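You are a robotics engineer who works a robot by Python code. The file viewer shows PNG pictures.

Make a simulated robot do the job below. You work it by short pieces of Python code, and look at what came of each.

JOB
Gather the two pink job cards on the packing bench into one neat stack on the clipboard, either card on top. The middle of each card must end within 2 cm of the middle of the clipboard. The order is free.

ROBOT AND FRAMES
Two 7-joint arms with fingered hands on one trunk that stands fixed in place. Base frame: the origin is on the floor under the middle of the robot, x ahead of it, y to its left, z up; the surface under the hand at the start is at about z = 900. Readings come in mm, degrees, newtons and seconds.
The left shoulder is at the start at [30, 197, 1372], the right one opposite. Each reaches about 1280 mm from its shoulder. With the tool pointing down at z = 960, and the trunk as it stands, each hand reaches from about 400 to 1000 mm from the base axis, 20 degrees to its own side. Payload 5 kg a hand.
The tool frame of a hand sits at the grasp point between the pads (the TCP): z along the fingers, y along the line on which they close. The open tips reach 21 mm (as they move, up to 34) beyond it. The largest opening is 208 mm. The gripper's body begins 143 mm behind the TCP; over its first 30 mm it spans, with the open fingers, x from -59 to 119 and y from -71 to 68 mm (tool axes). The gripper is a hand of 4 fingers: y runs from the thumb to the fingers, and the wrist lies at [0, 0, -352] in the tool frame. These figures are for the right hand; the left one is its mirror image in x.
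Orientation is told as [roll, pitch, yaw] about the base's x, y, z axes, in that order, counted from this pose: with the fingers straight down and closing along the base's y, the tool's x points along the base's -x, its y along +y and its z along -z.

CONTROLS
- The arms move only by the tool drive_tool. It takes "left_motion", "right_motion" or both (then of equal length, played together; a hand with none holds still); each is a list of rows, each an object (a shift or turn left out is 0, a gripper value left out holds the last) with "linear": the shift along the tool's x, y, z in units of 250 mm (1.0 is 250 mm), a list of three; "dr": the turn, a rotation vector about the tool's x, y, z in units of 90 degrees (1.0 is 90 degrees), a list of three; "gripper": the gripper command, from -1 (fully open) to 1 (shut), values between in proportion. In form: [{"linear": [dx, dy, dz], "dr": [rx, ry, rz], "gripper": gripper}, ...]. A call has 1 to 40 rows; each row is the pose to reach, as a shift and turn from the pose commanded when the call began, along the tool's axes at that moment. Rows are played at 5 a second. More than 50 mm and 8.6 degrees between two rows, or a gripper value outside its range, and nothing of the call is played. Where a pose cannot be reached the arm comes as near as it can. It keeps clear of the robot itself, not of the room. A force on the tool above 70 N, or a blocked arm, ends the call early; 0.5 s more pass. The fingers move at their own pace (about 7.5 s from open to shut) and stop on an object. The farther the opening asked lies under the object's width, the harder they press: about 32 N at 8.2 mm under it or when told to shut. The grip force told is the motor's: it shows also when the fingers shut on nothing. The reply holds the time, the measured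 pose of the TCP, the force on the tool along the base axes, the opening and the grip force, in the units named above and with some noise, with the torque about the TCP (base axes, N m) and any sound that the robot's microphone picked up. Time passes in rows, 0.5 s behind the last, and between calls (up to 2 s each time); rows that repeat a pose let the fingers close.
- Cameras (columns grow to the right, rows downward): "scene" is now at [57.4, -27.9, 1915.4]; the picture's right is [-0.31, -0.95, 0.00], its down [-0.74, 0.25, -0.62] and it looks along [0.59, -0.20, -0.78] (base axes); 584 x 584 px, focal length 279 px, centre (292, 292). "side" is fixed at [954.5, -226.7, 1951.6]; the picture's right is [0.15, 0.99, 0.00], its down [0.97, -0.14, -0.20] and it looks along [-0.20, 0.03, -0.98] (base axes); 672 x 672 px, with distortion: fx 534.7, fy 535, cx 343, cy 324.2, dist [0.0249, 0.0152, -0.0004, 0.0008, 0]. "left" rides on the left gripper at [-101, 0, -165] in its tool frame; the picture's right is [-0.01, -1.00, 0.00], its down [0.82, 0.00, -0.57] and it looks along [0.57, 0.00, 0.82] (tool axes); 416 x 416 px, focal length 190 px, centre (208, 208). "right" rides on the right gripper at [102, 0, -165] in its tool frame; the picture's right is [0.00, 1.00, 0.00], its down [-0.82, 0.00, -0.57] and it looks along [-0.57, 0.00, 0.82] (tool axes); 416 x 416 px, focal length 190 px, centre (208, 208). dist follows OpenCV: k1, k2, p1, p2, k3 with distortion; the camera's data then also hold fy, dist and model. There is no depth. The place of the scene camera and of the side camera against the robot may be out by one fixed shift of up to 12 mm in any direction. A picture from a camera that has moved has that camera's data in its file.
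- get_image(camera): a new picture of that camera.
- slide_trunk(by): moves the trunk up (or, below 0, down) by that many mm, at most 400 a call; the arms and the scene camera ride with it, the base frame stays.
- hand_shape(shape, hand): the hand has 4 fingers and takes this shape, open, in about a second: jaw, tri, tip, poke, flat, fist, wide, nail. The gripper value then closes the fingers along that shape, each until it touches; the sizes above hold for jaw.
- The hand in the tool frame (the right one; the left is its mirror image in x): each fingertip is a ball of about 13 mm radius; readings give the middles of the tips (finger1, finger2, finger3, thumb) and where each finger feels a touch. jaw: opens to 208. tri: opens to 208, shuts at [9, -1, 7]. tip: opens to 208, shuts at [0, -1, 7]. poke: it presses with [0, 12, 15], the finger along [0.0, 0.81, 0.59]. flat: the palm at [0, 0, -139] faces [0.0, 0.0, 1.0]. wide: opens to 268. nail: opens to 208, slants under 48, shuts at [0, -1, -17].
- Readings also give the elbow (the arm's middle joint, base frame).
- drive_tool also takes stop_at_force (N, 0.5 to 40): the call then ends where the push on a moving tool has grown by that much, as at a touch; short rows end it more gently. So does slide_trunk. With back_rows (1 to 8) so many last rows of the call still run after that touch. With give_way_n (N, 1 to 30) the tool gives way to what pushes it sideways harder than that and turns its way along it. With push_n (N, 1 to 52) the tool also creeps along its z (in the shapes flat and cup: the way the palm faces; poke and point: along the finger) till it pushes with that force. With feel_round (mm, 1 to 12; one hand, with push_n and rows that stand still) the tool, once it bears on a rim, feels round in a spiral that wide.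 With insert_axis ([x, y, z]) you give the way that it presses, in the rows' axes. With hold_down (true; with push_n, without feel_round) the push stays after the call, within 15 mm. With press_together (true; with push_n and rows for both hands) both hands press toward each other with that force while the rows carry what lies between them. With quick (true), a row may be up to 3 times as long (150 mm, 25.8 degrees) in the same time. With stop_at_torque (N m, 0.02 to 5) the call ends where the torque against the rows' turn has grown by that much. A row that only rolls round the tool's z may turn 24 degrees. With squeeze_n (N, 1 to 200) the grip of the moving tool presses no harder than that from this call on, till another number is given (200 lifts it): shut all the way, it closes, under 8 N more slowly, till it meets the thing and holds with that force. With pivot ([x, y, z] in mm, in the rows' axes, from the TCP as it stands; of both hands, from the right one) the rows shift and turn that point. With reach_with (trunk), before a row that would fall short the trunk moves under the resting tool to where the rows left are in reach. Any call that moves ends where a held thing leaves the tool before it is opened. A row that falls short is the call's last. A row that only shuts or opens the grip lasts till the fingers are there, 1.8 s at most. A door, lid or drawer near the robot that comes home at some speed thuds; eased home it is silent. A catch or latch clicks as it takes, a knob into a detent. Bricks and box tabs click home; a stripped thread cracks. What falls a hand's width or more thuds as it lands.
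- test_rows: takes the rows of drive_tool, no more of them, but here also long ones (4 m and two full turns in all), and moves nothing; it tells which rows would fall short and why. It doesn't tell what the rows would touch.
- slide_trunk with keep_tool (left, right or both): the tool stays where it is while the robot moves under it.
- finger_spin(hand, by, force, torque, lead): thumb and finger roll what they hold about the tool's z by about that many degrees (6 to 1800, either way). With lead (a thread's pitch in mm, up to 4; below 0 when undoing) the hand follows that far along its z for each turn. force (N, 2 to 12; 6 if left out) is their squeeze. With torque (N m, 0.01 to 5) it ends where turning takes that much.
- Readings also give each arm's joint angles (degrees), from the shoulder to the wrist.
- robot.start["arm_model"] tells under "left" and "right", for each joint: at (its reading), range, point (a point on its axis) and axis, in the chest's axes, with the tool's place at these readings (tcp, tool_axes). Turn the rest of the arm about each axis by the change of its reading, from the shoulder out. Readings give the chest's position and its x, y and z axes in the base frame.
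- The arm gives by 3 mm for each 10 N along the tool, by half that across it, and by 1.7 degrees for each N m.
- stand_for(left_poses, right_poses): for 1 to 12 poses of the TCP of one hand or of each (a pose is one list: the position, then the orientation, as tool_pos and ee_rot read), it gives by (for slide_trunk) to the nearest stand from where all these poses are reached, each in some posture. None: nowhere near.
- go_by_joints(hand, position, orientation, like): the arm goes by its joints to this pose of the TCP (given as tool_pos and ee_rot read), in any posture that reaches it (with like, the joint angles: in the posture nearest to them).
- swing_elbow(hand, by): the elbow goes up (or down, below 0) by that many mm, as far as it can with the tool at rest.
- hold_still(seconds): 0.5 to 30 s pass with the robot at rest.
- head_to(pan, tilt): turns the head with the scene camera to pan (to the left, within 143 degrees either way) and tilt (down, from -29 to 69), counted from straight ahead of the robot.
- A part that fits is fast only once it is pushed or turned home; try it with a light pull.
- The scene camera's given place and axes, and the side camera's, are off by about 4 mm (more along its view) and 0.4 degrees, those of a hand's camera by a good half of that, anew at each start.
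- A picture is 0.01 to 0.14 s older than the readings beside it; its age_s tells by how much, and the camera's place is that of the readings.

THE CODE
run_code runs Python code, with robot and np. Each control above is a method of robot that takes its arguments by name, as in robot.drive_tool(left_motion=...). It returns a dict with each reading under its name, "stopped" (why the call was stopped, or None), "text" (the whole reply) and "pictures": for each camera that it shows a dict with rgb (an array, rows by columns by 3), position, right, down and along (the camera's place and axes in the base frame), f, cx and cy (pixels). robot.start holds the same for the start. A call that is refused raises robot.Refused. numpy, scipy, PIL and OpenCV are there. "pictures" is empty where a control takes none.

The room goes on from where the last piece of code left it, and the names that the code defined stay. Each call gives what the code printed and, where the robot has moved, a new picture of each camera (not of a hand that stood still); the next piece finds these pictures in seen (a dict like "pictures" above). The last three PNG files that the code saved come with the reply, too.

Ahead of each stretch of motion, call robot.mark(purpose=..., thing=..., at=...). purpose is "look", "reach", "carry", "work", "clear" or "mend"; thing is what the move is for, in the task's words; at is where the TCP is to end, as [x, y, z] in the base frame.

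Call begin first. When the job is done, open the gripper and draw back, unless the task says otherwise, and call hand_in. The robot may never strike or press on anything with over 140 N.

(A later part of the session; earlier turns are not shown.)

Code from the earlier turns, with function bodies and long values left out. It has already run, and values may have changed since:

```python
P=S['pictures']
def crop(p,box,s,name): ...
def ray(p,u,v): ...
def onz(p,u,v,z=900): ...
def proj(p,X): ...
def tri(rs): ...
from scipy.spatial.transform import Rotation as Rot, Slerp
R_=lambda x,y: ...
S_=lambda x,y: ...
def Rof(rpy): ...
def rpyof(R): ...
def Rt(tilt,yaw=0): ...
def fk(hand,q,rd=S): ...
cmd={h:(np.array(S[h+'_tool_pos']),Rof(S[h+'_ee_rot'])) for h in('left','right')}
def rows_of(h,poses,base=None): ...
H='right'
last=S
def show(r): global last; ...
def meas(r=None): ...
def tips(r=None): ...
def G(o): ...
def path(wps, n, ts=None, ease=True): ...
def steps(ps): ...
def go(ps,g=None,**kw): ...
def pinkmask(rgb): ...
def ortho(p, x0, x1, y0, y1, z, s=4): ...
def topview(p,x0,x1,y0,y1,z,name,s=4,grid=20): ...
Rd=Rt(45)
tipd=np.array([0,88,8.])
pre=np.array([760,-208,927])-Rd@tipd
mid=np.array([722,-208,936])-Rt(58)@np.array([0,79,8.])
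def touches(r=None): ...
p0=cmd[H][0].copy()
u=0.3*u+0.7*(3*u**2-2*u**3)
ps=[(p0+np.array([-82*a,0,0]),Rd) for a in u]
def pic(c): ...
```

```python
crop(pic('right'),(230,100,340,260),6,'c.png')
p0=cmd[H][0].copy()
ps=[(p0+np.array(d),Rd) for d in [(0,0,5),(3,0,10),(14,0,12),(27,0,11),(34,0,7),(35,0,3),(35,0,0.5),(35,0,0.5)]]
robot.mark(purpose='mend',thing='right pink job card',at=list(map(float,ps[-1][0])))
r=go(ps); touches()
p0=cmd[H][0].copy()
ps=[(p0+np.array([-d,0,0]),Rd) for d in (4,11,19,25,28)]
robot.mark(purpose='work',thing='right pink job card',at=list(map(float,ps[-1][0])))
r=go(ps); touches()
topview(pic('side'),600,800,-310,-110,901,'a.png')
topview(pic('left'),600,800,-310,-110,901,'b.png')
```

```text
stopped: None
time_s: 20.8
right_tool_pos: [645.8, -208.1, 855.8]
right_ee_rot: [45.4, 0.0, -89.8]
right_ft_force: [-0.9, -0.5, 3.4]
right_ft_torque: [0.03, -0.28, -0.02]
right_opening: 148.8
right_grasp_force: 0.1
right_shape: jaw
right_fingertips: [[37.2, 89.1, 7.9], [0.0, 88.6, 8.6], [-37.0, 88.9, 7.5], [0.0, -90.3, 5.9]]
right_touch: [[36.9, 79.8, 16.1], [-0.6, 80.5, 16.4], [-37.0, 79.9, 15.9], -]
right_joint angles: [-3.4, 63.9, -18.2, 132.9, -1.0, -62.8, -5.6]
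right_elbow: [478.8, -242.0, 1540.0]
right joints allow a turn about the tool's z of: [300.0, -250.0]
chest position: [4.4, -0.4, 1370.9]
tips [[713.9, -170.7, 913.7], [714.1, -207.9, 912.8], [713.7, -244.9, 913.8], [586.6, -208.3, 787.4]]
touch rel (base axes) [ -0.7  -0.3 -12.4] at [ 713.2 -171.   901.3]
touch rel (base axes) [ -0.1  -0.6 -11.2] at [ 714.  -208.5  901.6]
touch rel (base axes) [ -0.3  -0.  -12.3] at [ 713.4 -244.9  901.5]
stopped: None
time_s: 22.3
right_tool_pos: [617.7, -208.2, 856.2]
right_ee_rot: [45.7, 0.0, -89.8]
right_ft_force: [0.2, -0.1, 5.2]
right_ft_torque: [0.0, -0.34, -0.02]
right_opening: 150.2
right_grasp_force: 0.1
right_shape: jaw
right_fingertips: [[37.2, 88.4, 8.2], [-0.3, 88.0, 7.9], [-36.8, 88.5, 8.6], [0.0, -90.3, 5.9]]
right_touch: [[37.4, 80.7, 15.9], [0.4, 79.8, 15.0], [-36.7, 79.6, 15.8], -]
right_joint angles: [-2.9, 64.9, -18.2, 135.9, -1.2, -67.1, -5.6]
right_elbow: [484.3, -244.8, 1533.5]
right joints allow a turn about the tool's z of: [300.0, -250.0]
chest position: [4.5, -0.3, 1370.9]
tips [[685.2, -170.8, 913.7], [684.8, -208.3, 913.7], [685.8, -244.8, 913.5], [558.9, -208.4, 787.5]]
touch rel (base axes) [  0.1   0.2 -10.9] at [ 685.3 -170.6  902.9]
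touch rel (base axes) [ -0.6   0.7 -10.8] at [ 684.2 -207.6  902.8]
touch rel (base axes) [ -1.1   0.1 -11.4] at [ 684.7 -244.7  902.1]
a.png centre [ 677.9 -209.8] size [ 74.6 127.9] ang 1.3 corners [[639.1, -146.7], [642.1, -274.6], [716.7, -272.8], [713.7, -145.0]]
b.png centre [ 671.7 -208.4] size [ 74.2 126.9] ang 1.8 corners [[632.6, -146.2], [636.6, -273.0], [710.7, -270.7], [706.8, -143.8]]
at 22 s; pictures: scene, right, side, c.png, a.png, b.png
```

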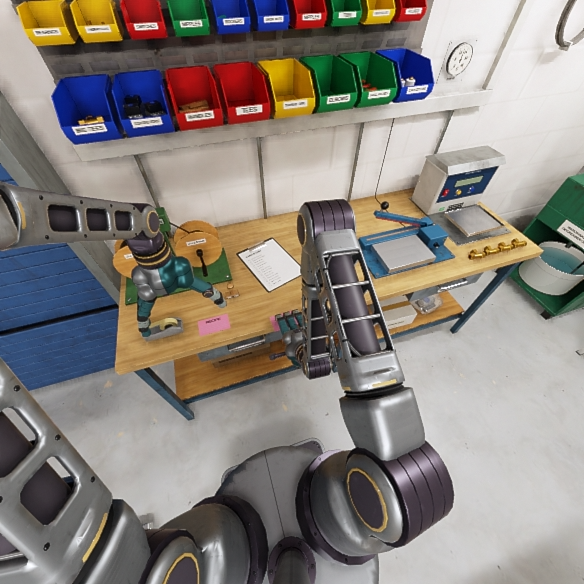

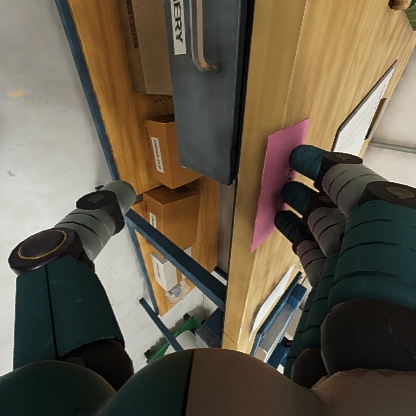

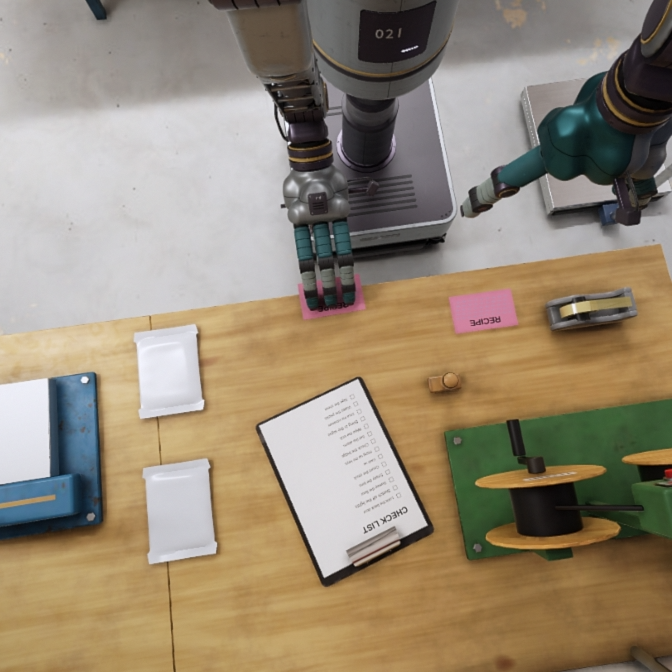

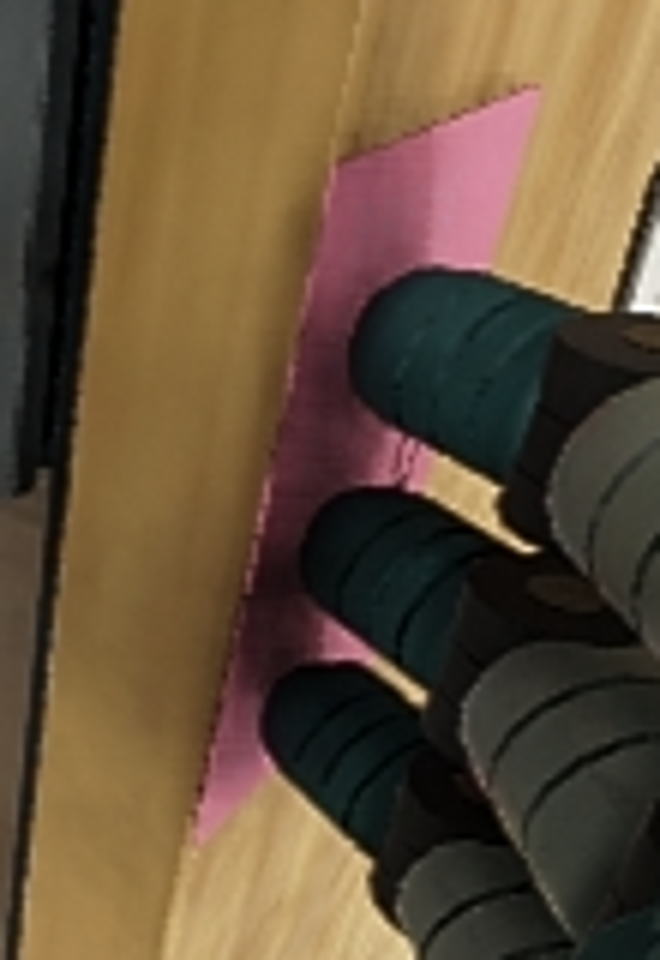

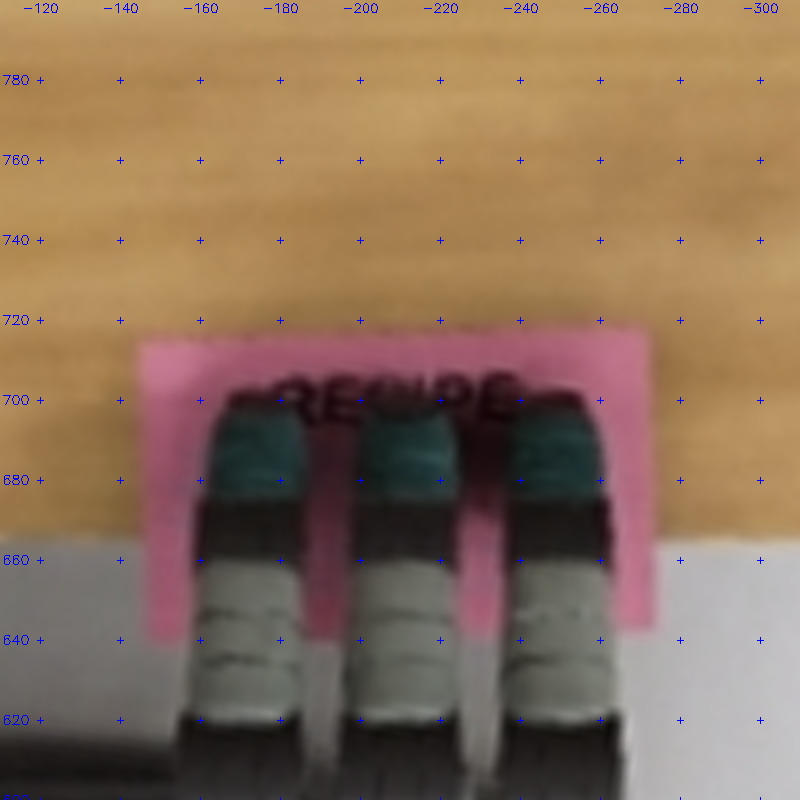

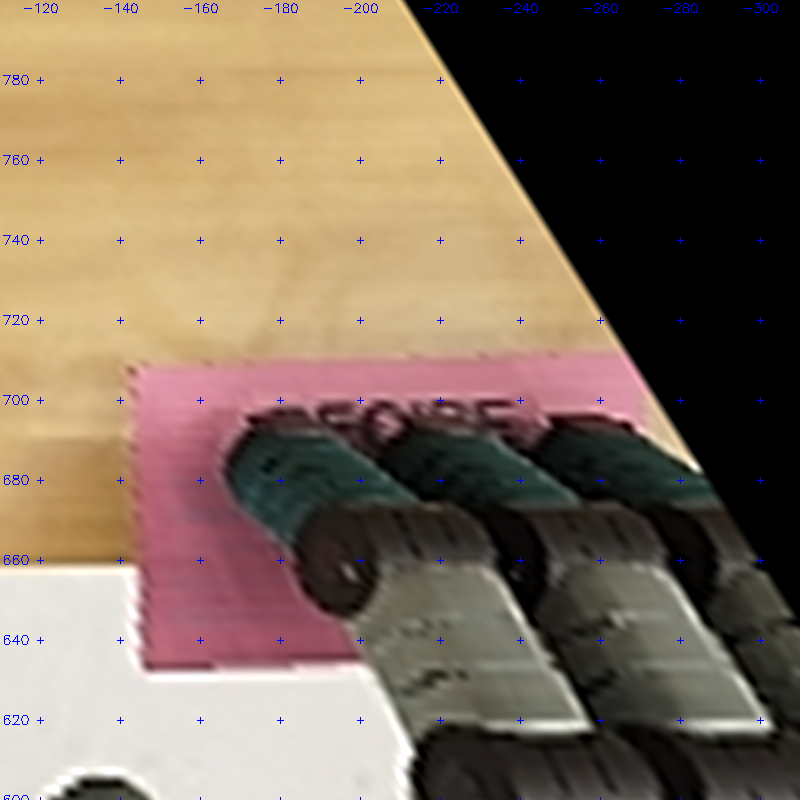

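```python
p0=cmd[H][0].copy()
ps=[(p0+np.array([-d,0,0]),Rd) for d in (4,8,10.5)]
robot.mark(purpose='work',thing='right pink job card',at=list(map(float,ps[-1][0])))
r=go(ps); touches()
topview(pic('side'),600,800,-310,-110,902,'a.png')
topview(pic('left'),600,800,-310,-110,902,'b.png')
for t in (0,3,5,8):
    print(t,robot.test_rows(right_motion=rows_of(H,[([610,-208,885],Rt(30)),([628,-208,903],Rt(t)),([634,-208,903],Rt(t))]))['text'])
```

```text
stopped: None
time_s: 23.3
right_tool_pos: [609.5, -207.4, 856.6]
right_ee_rot: [45.7, 0.0, -89.7]
right_ft_force: [1.0, 0.6, 4.2]
right_ft_torque: [-0.04, -0.26, 0.02]
right_opening: 150.2
right_grasp_force: 0.0
right_shape: jaw
right_fingertips: [[36.7, 86.9, 8.0], [-0.3, 86.5, 9.5], [-37.6, 87.1, 9.2], [0.0, -90.3, 5.9]]
right_touch: [[37.3, 78.9, 16.0], [0.1, 78.7, 16.5], [-36.5, 79.6, 17.6], -]
right_joint angles: [-2.6, 65.1, -18.3, 137.0, -1.5, -68.5, -5.6]
right_elbow: [480.9, -244.0, 1529.8]
right joints allow a turn about the tool's z of: [300.0, -250.0]
chest position: [4.5, -0.3, 1370.9]
tips [[675.7, -170.4, 913.2], [676.7, -207.3, 911.9], [677.1, -244.6, 912.5], [550.7, -207.7, 787.9]]
touch rel (base axes) [  0.1   0.6 -11.3] at [ 675.9 -169.8  901.9]
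touch rel (base axes) [ -0.4   0.4 -10.5] at [ 676.3 -207.   901.4]
touch rel (base axes) [  0.8   1.1 -11.2] at [ 677.9 -243.5  901.3]
a.png centre [ 669.2 -209.9] size [ 74.4 127.8] ang 1.8 corners [[629.9, -147.2], [634.0, -275.0], [708.4, -272.7], [704.3, -144.9]]
b.png centre [ 662.9 -207.2] size [ 73.8 125.5] ang 2.1 corners [[623.8, -145.9], [628.3, -271.3], [702.0, -268.6], [697.5, -143.2]]
0 every row is in reach
right fingertips at the last pose, as now bent (base frame): [[641.0, -172.0, 990.0], [643.0, -209.0, 990.0], [643.0, -246.0, 990.0], [640.0, -208.0, 813.0]]
3 every row is in reach
right fingertips at the last pose, as now bent (base frame): [[646.0, -172.0, 989.0], [647.0, -209.0, 989.0], [647.0, -246.0, 989.0], [635.0, -208.0, 813.0]]
5 every row is in reach
right fingertips at the last pose, as now bent (base frame): [[649.0, -172.0, 989.0], [650.0, -209.0, 989.0], [650.0, -246.0, 989.0], [632.0, -208.0, 813.0]]
8 every row is in reach
right fingertips at the last pose, as now bent (base frame): [[653.0, -172.0, 988.0], [655.0, -209.0, 988.0], [655.0, -246.0, 988.0], [627.0, -208.0, 813.0]]
at 23 s; pictures: scene, right, side, a.png, b.png
```

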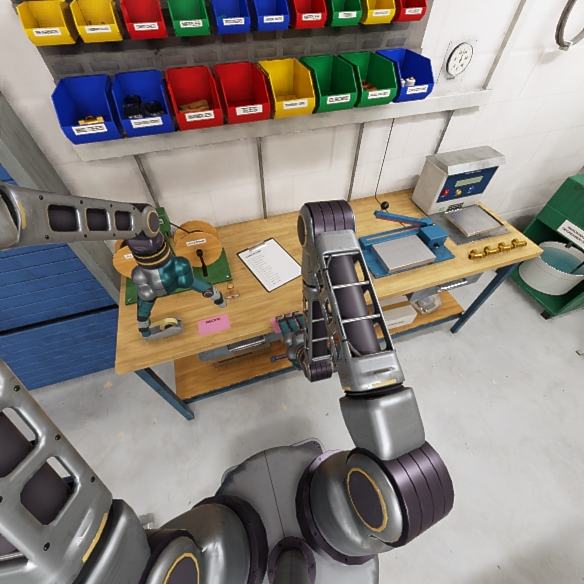

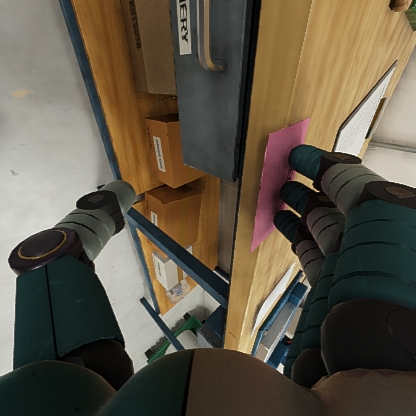

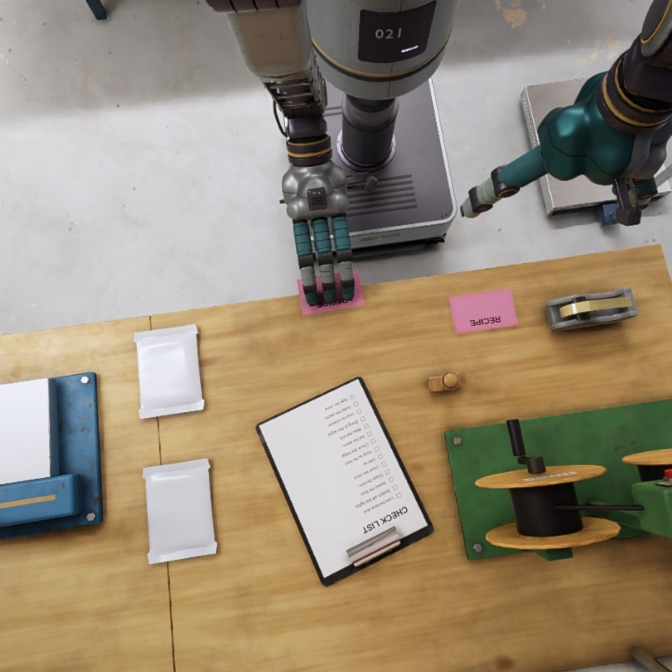

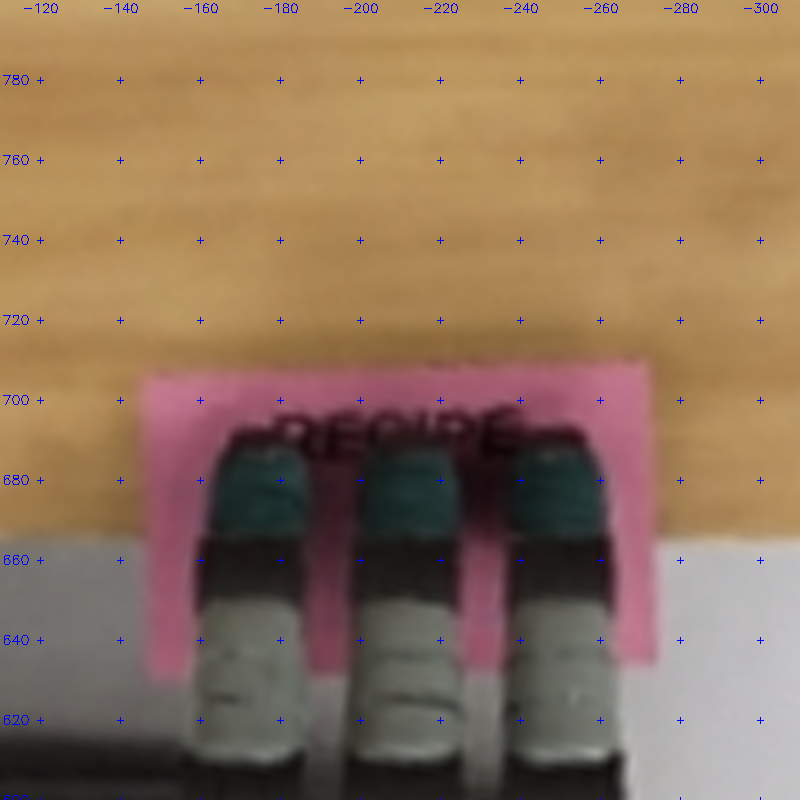

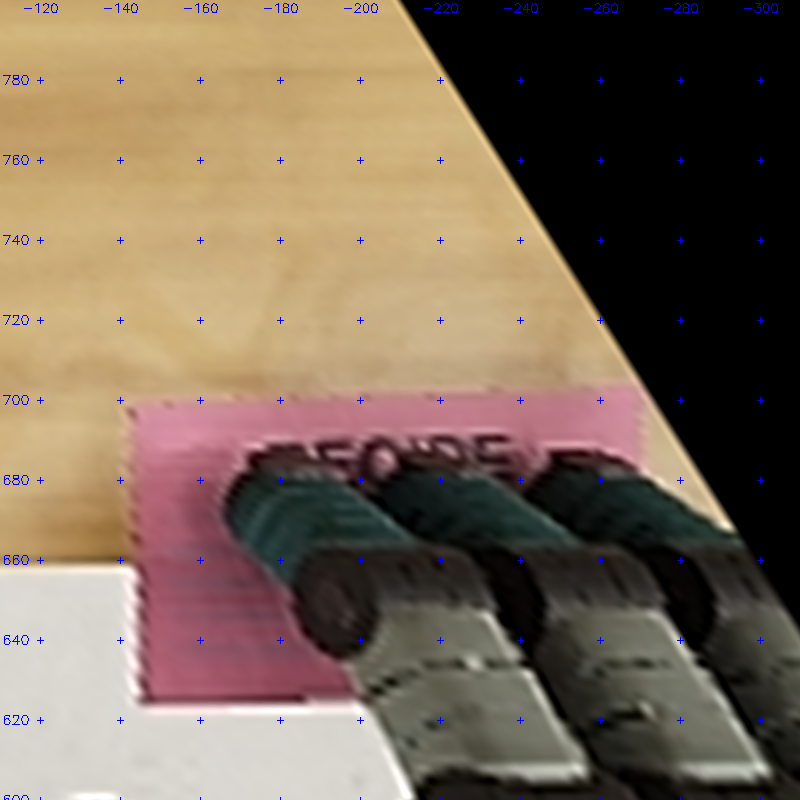

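```python
def swing_path(y,yaw,xt=630,zt=902.5,o0=150,o1=36,tilt=3,n=20):
    p0=cmd[H][0].copy()
    ps=[(p0+np.array([2.5,0,2.5]),Rd),(p0+np.array([3,0,8]),Rd)]; gs=[G(o0)]*2
    f0=ps[-1][0]+Rd@np.array([0,o0/2+13,8.]); R1=Rt(tilt,yaw)
    f1=np.array([xt,y,zt])+R1@np.array([0,o1/2+13,8.])
    for i in range(1,n+1):
        u=i/n; e=0.3*u+0.7*(3*u*u-2*u**3); o=o0+(o1-o0)*u
        R=Rt(45+(tilt-45)*e,yaw*e); f=f0+(f1-f0)*e; f[2]=f0[2]+(f1[2]-f0[2])*(1-(1-u)**5)
        ps.append((f-R@np.array([0,o/2+13,8.]),R)); gs.append(G(o))
        th=ps[-1][0]+R@np.array([0,-o/2-15,6.]); assert th[0]<640 and th[2]<880,th
    return ps,gs
ps,gs=swing_path(-208,1.9)
print(steps(ps)); t=robot.test_rows(right_motion=rows_of(H,ps))['text']; print(t)
assert t.startswith('every')
robot.mark(purpose='reach',thing='right pink job card',at=list(map(float,ps[-1][0])))
r=go(ps,gs); touches()
topview(pic('side'),580,780,-310,-110,902,'a.png')
topview(pic('left'),580,780,-310,-110,902,'b.png')
pr=pic('right'); crop(pr,(130,90,290,280),5,'c.png')
```

```text
(np.float64(5.522680508593631), np.float64(2.830541306543682))
every row is in reach
right fingertips at the last pose, as now bent (base frame): [[641.0, -171.0, 989.0], [643.0, -208.0, 989.0], [644.0, -245.0, 989.0], [631.0, -208.0, 812.0]]
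stopped: None
time_s: 28.4
right_tool_pos: [629.5, -210.1, 903.4]
right_ee_rot: [87.1, 0.2, -88.1]
right_ft_force: [-0.6, -0.2, 0.1]
right_ft_torque: [-0.01, 0.0, 0.0]
right_opening: 34.7
right_grasp_force: 0.0
right_shape: jaw
right_fingertips: [[36.5, 27.6, 7.4], [-0.2, 27.9, 5.9], [-37.0, 28.3, 6.7], [-0.2, -28.6, 3.8]]
right_joint angles: [27.0, 86.2, -6.1, 123.7, -31.9, -115.7, -29.9]
right_elbow: [457.4, -402.0, 1285.3]
right joints allow a turn about the tool's z of: [260.0, -140.0]
chest position: [4.6, -0.9, 1370.7]
tips [[637.1, -173.4, 930.7], [636.8, -210.2, 931.0], [638.8, -246.9, 931.2], [631.9, -210.1, 874.6]]
a.png centre [ 669.2 -210. ] size [ 74.7 127.8] ang 1.7 corners [[629.9, -147.3], [633.8, -275.0], [708.5, -272.7], [704.6, -145.0]]
b.png centre [ 663.  -206.9] size [ 74.8 126.1] ang 2.6 corners [[622.8, -145.6], [628.4, -271.6], [703.2, -268.3], [697.5, -142.3]]
at 28 s; pictures: scene, right, side, a.png, b.png, c.png
```

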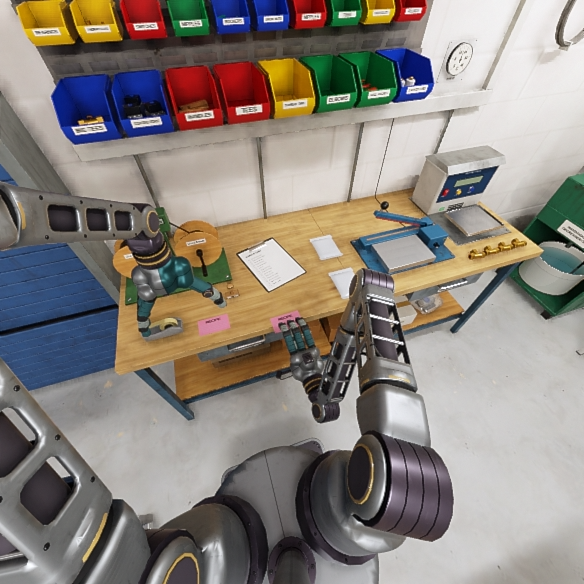

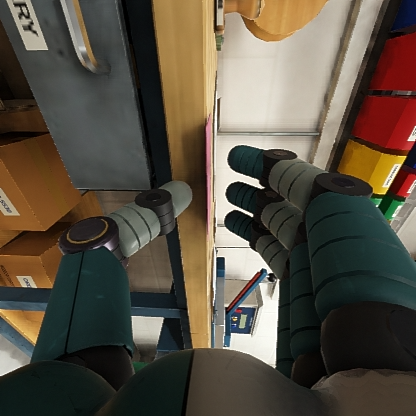

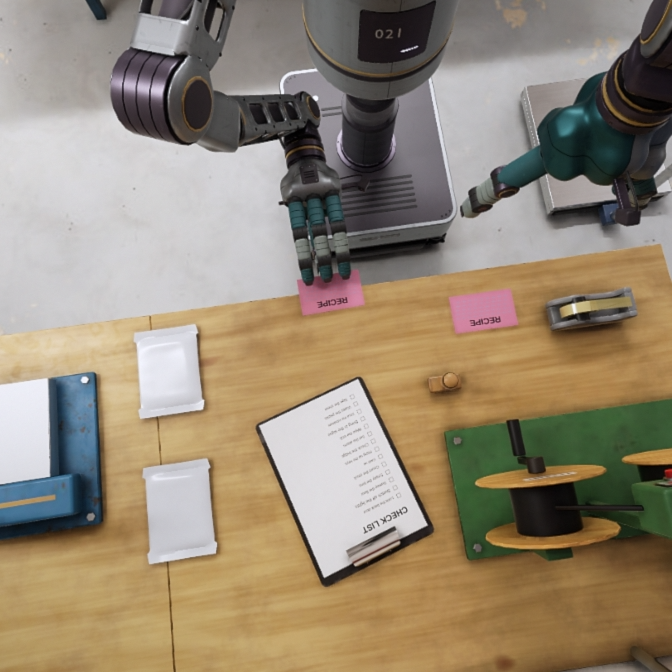

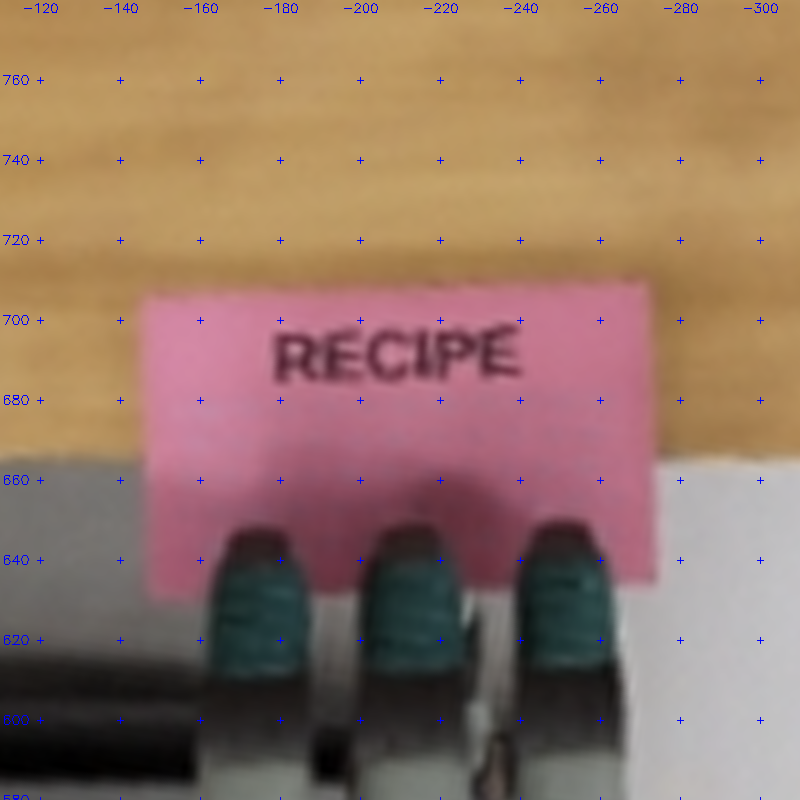

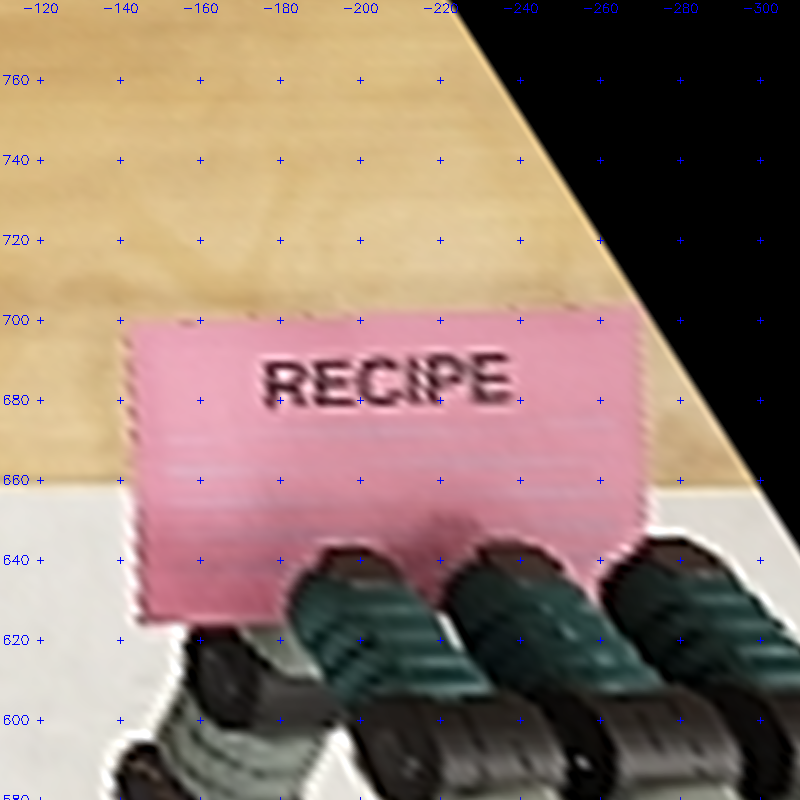

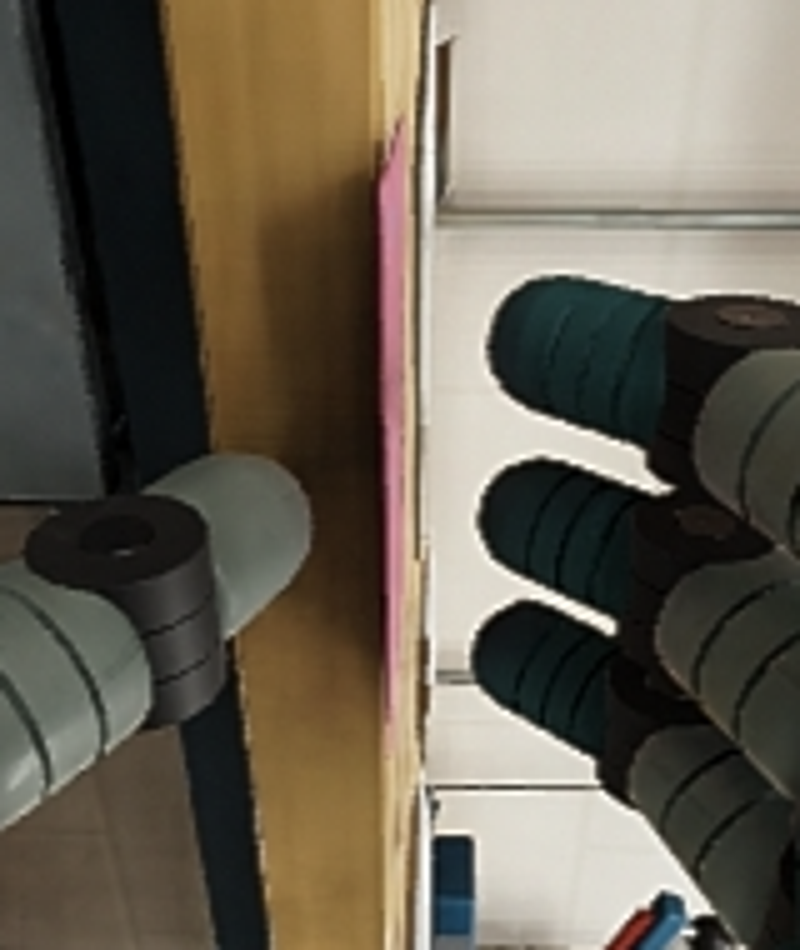

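```python
p0,R1=cmd[H]
ps=[(p0+np.array(d),R1) for d in [(2.5,1,0),(5.5,2,0),(7,2.5,0),(7,2.5,0)]]
robot.mark(purpose='reach',thing='right pink job card',at=list(map(float,ps[-1][0])))
r=go(ps,[G(31),G(26),G(21),1],squeeze_n=10); touches()
pr=pic('right'); crop(pr,(130,90,290,280),5,'c.png')
topview(pic('side'),580,780,-310,-110,902,'a.png')
```

```text
stopped: None
time_s: 30.9
right_tool_pos: [637.4, -206.0, 904.0]
right_ee_rot: [87.1, 0.2, -88.1]
right_ft_force: [0.6, 0.4, -0.2]
right_ft_torque: [0.0, -0.02, -0.01]
right_opening: 0.5
right_grasp_force: 9.7
right_shape: jaw
right_fingertips: [[36.6, 11.9, 8.0], [0.3, 11.7, 8.1], [-36.6, 12.7, 8.3], [0.0, -15.0, 4.4]]
right_touch: [[36.6, 1.6, 8.3], [0.3, 1.3, 9.1], [-36.5, 0.7, 8.4], [0.3, -1.7, 5.0]]
right_joint angles: [31.2, 85.7, -2.4, 123.1, -35.2, -112.2, -34.1]
right_elbow: [438.8, -427.7, 1277.0]
right joints allow a turn about the tool's z of: [260.0, -140.0]
chest position: [4.5, -1.0, 1371.2]
tips [[644.8, -169.2, 915.6], [646.1, -205.5, 915.3], [647.5, -242.3, 916.1], [641.0, -205.8, 888.8]]
touch rel (base axes) [ -0.2   0.  -10.3] at [ 644.6 -169.1  905.3]
touch rel (base axes) [  0.5   0.1 -10.4] at [ 646.5 -205.4  904.8]
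touch rel (base axes) [ -0.5   0.1 -12. ] at [ 647.  -242.2  904.1]
touch rel (base axes) [ 1.3  0.3 13.3] at [ 642.3 -205.5  902.1]
a.png centre [ 669.1 -209.7] size [ 74.7 127.7] ang 1.8 corners [[629.8, -147.1], [633.8, -274.7], [708.4, -272.4], [704.4, -144.8]]
at 31 s; pictures: scene, right, side, c.png, a.png
```

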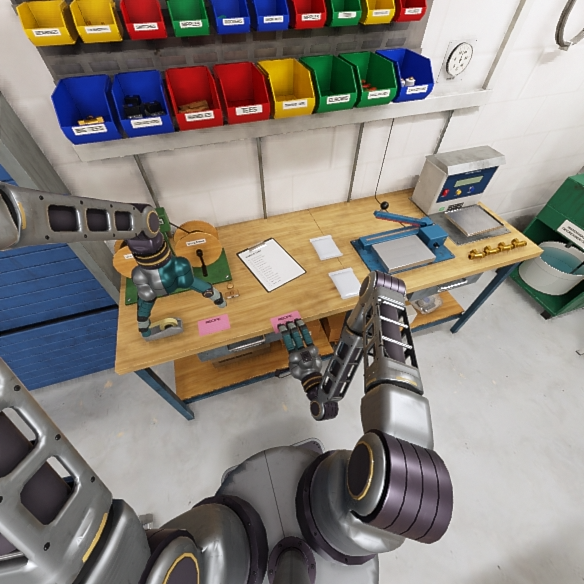

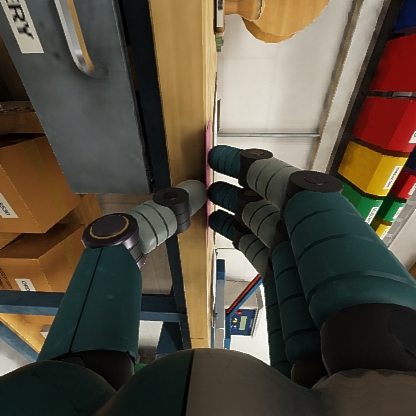

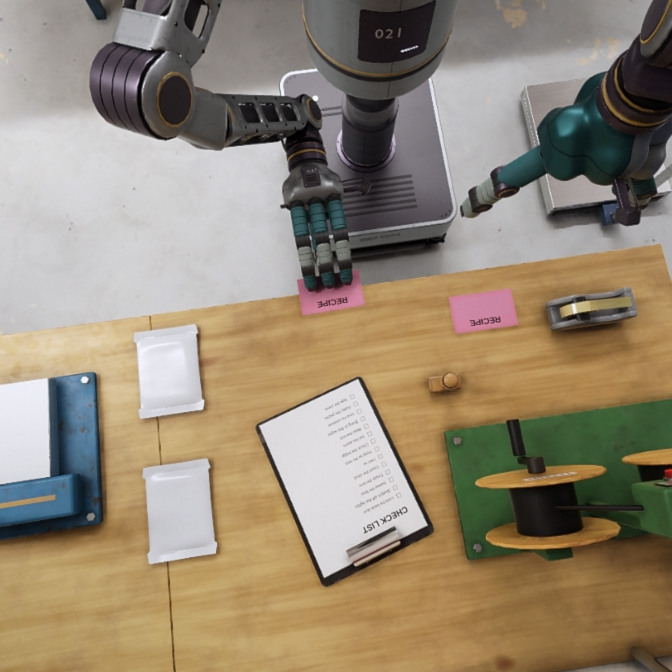

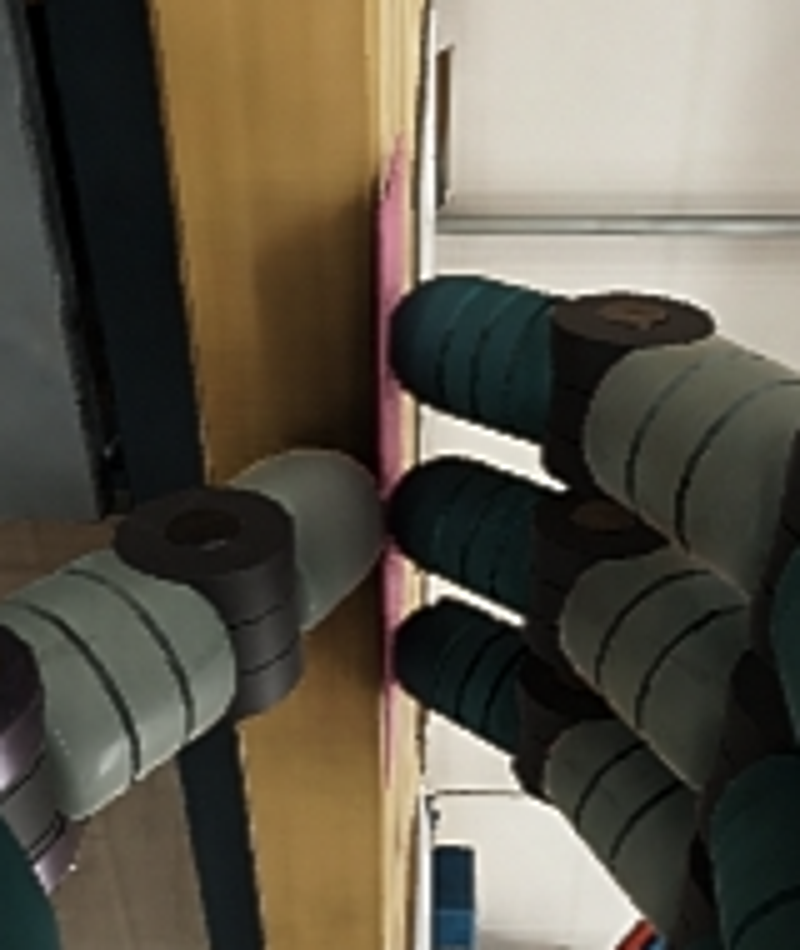

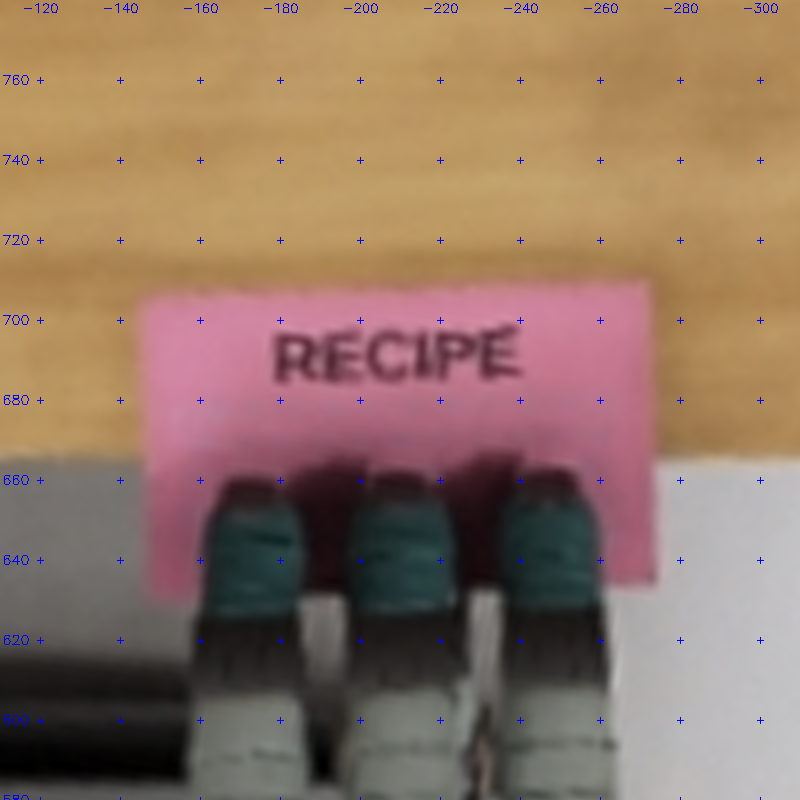

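```python
YAW=16.7; dirc=np.array([np.cos(np.radians(YAW)),np.sin(np.radians(YAW)),0]); lat=np.array([-dirc[1],dirc[0],0])
C=np.array([1026.5,-234.7,905])
balls=[((0,-15,4),17),((0,-34,-19),17),((0,-65,-68),20),((0,-40,-170),40),((0,-9,66),1),((102,0,-165),25)]
def clear(ps):
    m=1e9
    for q in ps:
        for c,rad in balls:
            X=q[0]+q[1]@np.array(c,float); m=min(m,np.hypot(max(0,660-X[0]),max(0,X[2]-900))-rad)
    return m
p0,R1=cmd[H]
hov=C-5*dirc+[0,0,75]
ps=path([(p0+[-3,0,50],Rt(9,2)),([730,-212,1000],Rt(24,6)),(hov,Rt(45,YAW))],24,ts=[0,.2,.48,1])
print(steps(ps),clear(ps[2:]),[round(clear([q])) for q in ps])
t=robot.test_rows(right_motion=rows_of(H,ps))['text']; print(t); assert t.startswith('every')
robot.mark(purpose='carry',thing='right pink job card',at=list(map(float,ps[-1][0])))
r=go(ps); touches(); print(cmd[H][0])
pr=pic('right'); crop(pr,(130,90,290,280),5,'c.png')
psd=pic('side'); crop(psd,(270,410,420,550),7,'a.png')
```

```text
(np.float64(28.36990276396252), np.float64(3.366605093814556)) 5.792856205740577 [-1, -1, 6, 10, 17, 25, 32, 40, 42, 49, 52, 50, 54, 57, 55, 52, 49, 46, 42, 38, 34, 31, 28, 26]
every row is in reach
right fingertips at the last pose, as now bent (base frame): [[1024.0, -196.0, 983.0], [1035.0, -232.0, 983.0], [1046.0, -267.0, 984.0], [1015.0, -238.0, 966.0]]
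stopped: None
time_s: 36.2
right_tool_pos: [1022.5, -233.8, 981.6]
right_ee_rot: [45.1, 0.3, -73.2]
right_ft_force: [-0.3, -1.2, -0.2]
right_ft_torque: [0.02, -0.02, 0.03]
right_opening: 0.5
right_grasp_force: 9.6
right_shape: jaw
right_fingertips: [[36.6, 11.9, 8.0], [0.3, 11.7, 8.1], [-37.1, 11.5, 8.6], [0.3, -14.2, 4.4]]
right_touch: [[37.4, 0.6, 7.4], [-0.5, 1.0, 6.5], [-36.9, 0.9, 7.1], [-0.2, -1.1, 5.7]]
right_joint angles: [17.0, 59.8, 9.2, 78.1, -2.7, 0.1, -37.5]
right_elbow: [448.4, -379.6, 1522.9]
right joints allow a turn about the tool's z of: [360.0, -290.0]
chest position: [5.9, 0.4, 1370.4]
tips [[1025.4, -194.7, 984.6], [1035.8, -229.5, 984.2], [1046.8, -265.2, 983.5], [1015.8, -235.4, 968.4]]
touch rel (base axes) [-8.3 -1.6 -7.6] at [1017.1 -196.3  977. ]
touch rel (base axes) [-8.1 -3.2 -6.5] at [1027.7 -232.7  977.7]
touch rel (base axes) [-8.2 -2.2 -6.4] at [1038.6 -267.5  977. ]
touch rel (base axes) [9.9 2.4 8.4] at [1025.7 -233.   976.8]
[1021.7 -236.1  980. ]
at 36 s; pictures: scene, right, side, c.png, a.png
```

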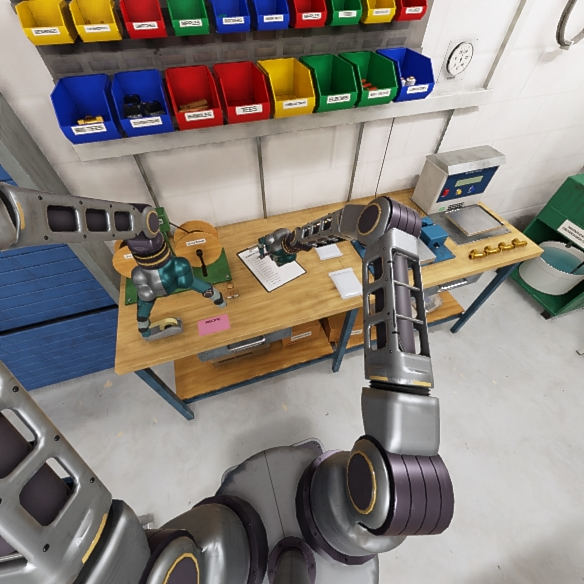

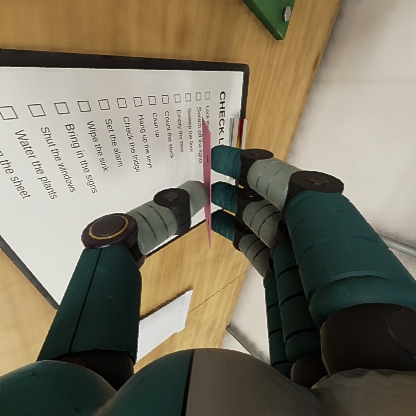

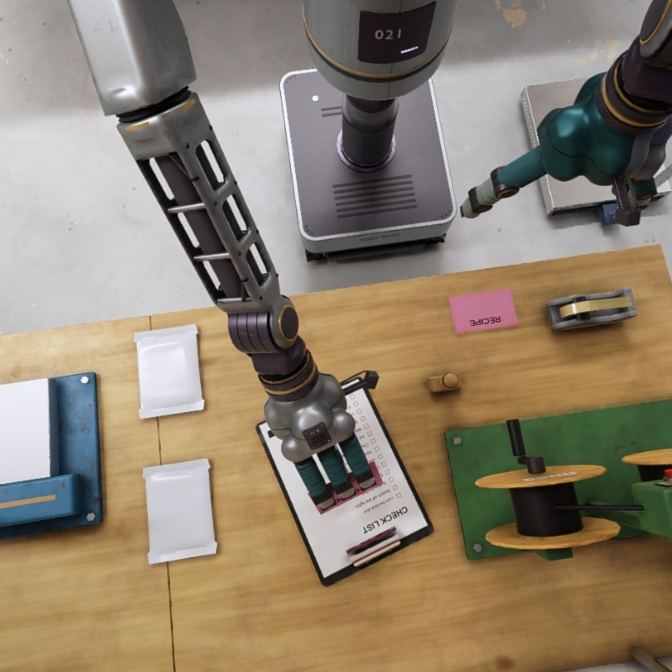

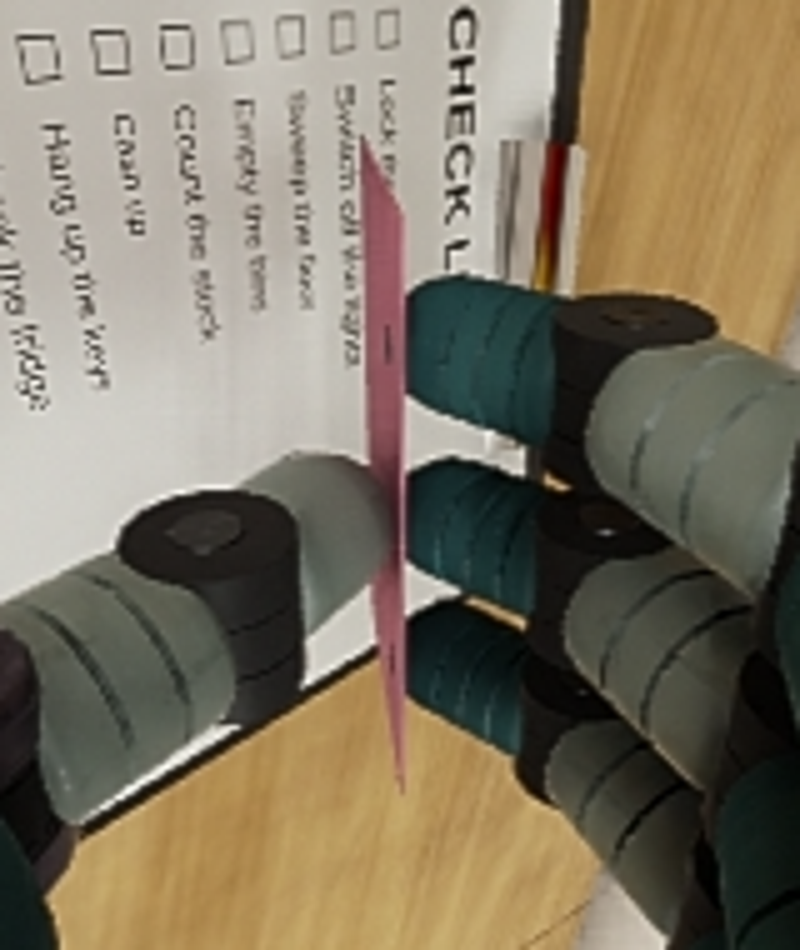

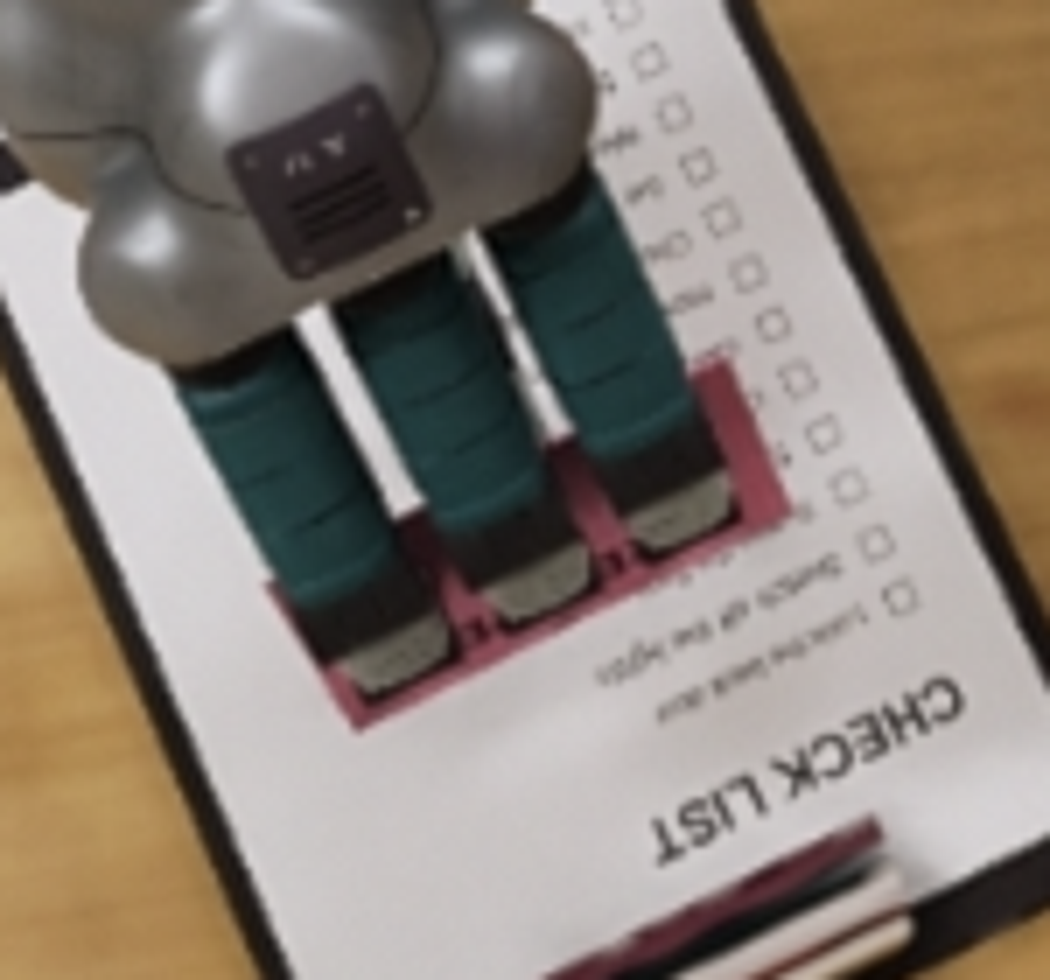

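```python
p,R=meas()
Rr=lambda x,y:ray(pr,130+x/5,90+y/5); Ss=lambda x,y:ray(psd,270+x/7,410+y/7)
for n,a,b in [('far-left',(361,132),(795,515)),('near-left',(405,218),(722,358)),('near-right',(402,800),(262,582)),('box1',(386,29),(900,597)),('box3',(290,37),(849,487)),('box5',(177,48),(799,379)),('box7',(40,59),(747,272))]:
    X,e=tri([Rr(*a),Ss(*b)]); print(n,X,e,R.T@(X-p))
# card in hand from the hand camera alone
from scipy.optimize import least_squares
def cardpts(v):
    Rc=Rot.from_rotvec(v[3:]).as_matrix()
    return np.array([v[:3]+Rc@np.array(c) for c in [(63.5,0,38.1),(63.5,0,-38.1),(-63.5,0,-38.1),(-63.5,0,38.1)]])
def fitcard(pr,psd,ur,us):
    p,R=meas()
    def res(w):
        Q=p+cardpts(w[:6])@R.T
        return np.r_[np.concatenate([proj(pr,Q[i])-ur[i] for i in range(3)]),np.concatenate([proj(psd,Q[i]+[w[6],w[7],0])-us[i] for i in range(4)])]
    s=least_squares(res,[0,-3,28,0.1,0,0,5,-3]); Q=cardpts(s.x[:6])
    print('in tool',Q.round(1).tolist(),'rot',np.degrees(s.x[3:6]),'side bias',s.x[6:],'res',np.abs(s.fun).max())
    W=p+Q@R.T; fe=(W[0]+W[3])/2; print('far edge',W[0],W[3])
    d=fe+[s.x[6],s.x[7],0]-np.array([1031.4,-238.2,904]); print('far edge rel. clipboard (along, lateral, up)',d@dirc,d@lat,d[2])
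    return Q
Q=fitcard(pr,psd,[(130+x/5,90+y/5) for x,y in [(361,132),(405,218),(402,800)]],[(270+x/7,410+y/7) for x,y in [(795,515),(722,358),(262,582),(358,732)]])
topview(pr,880,1200,-380,-60,905,'a.png',s=3); topview(P['side'],880,1200,-380,-60,905,'b.png',s=3)
```

```text
far-left [1051.1 -162.4  923.9] [3.0, 3.0] [59.7 -7.2 75. ]
near-left [1005.9 -177.6  983.9] [3.3, 3.3] [58.6  1.7 -1.1]
near-right [1041.3 -302.1  986.8] [0.5, 0.5] [-70.8   2.7  -5.1]
box1 [1077.9 -136.3  899.2] [3.2, 3.2] [ 76.9  -1.3 116. ]
box3 [1048.2 -145.1  898.1] [3.1, 3.1] [ 77.  -24.   94.8]
box5 [1018.7 -154.1  896.3] [2.8, 2.8] [ 77.  -47.   74.2]
box7 [ 988.9 -163.2  893.1] [3.0, 3.0] [ 76.8 -71.2  54.4]
in tool [[64.9, -6.1, 62.1], [64.7, 2.4, -13.6], [-62.3, 2.2, -13.3], [-62.1, -6.3, 62.5]] rot [6.4 0.1 0.1] side bias [ 8.5 -5.9] res 0.67773783231479
far edge [1041.7 -160.   933.7] [1078.5 -281.5  932.7]
far edge rel. clipboard (along, lateral, up) 38.878649201022995 0.40156805946086105 29.2232249391825
a.png centre [1093.6 -201. ] size [11.3 49.6] ang 18.8 corners [[1080.3, -179.4], [1096.3, -226.3], [1107.0, -222.7], [1090.9, -175.7]]
at 36 s; pictures: a.png, b.png
```

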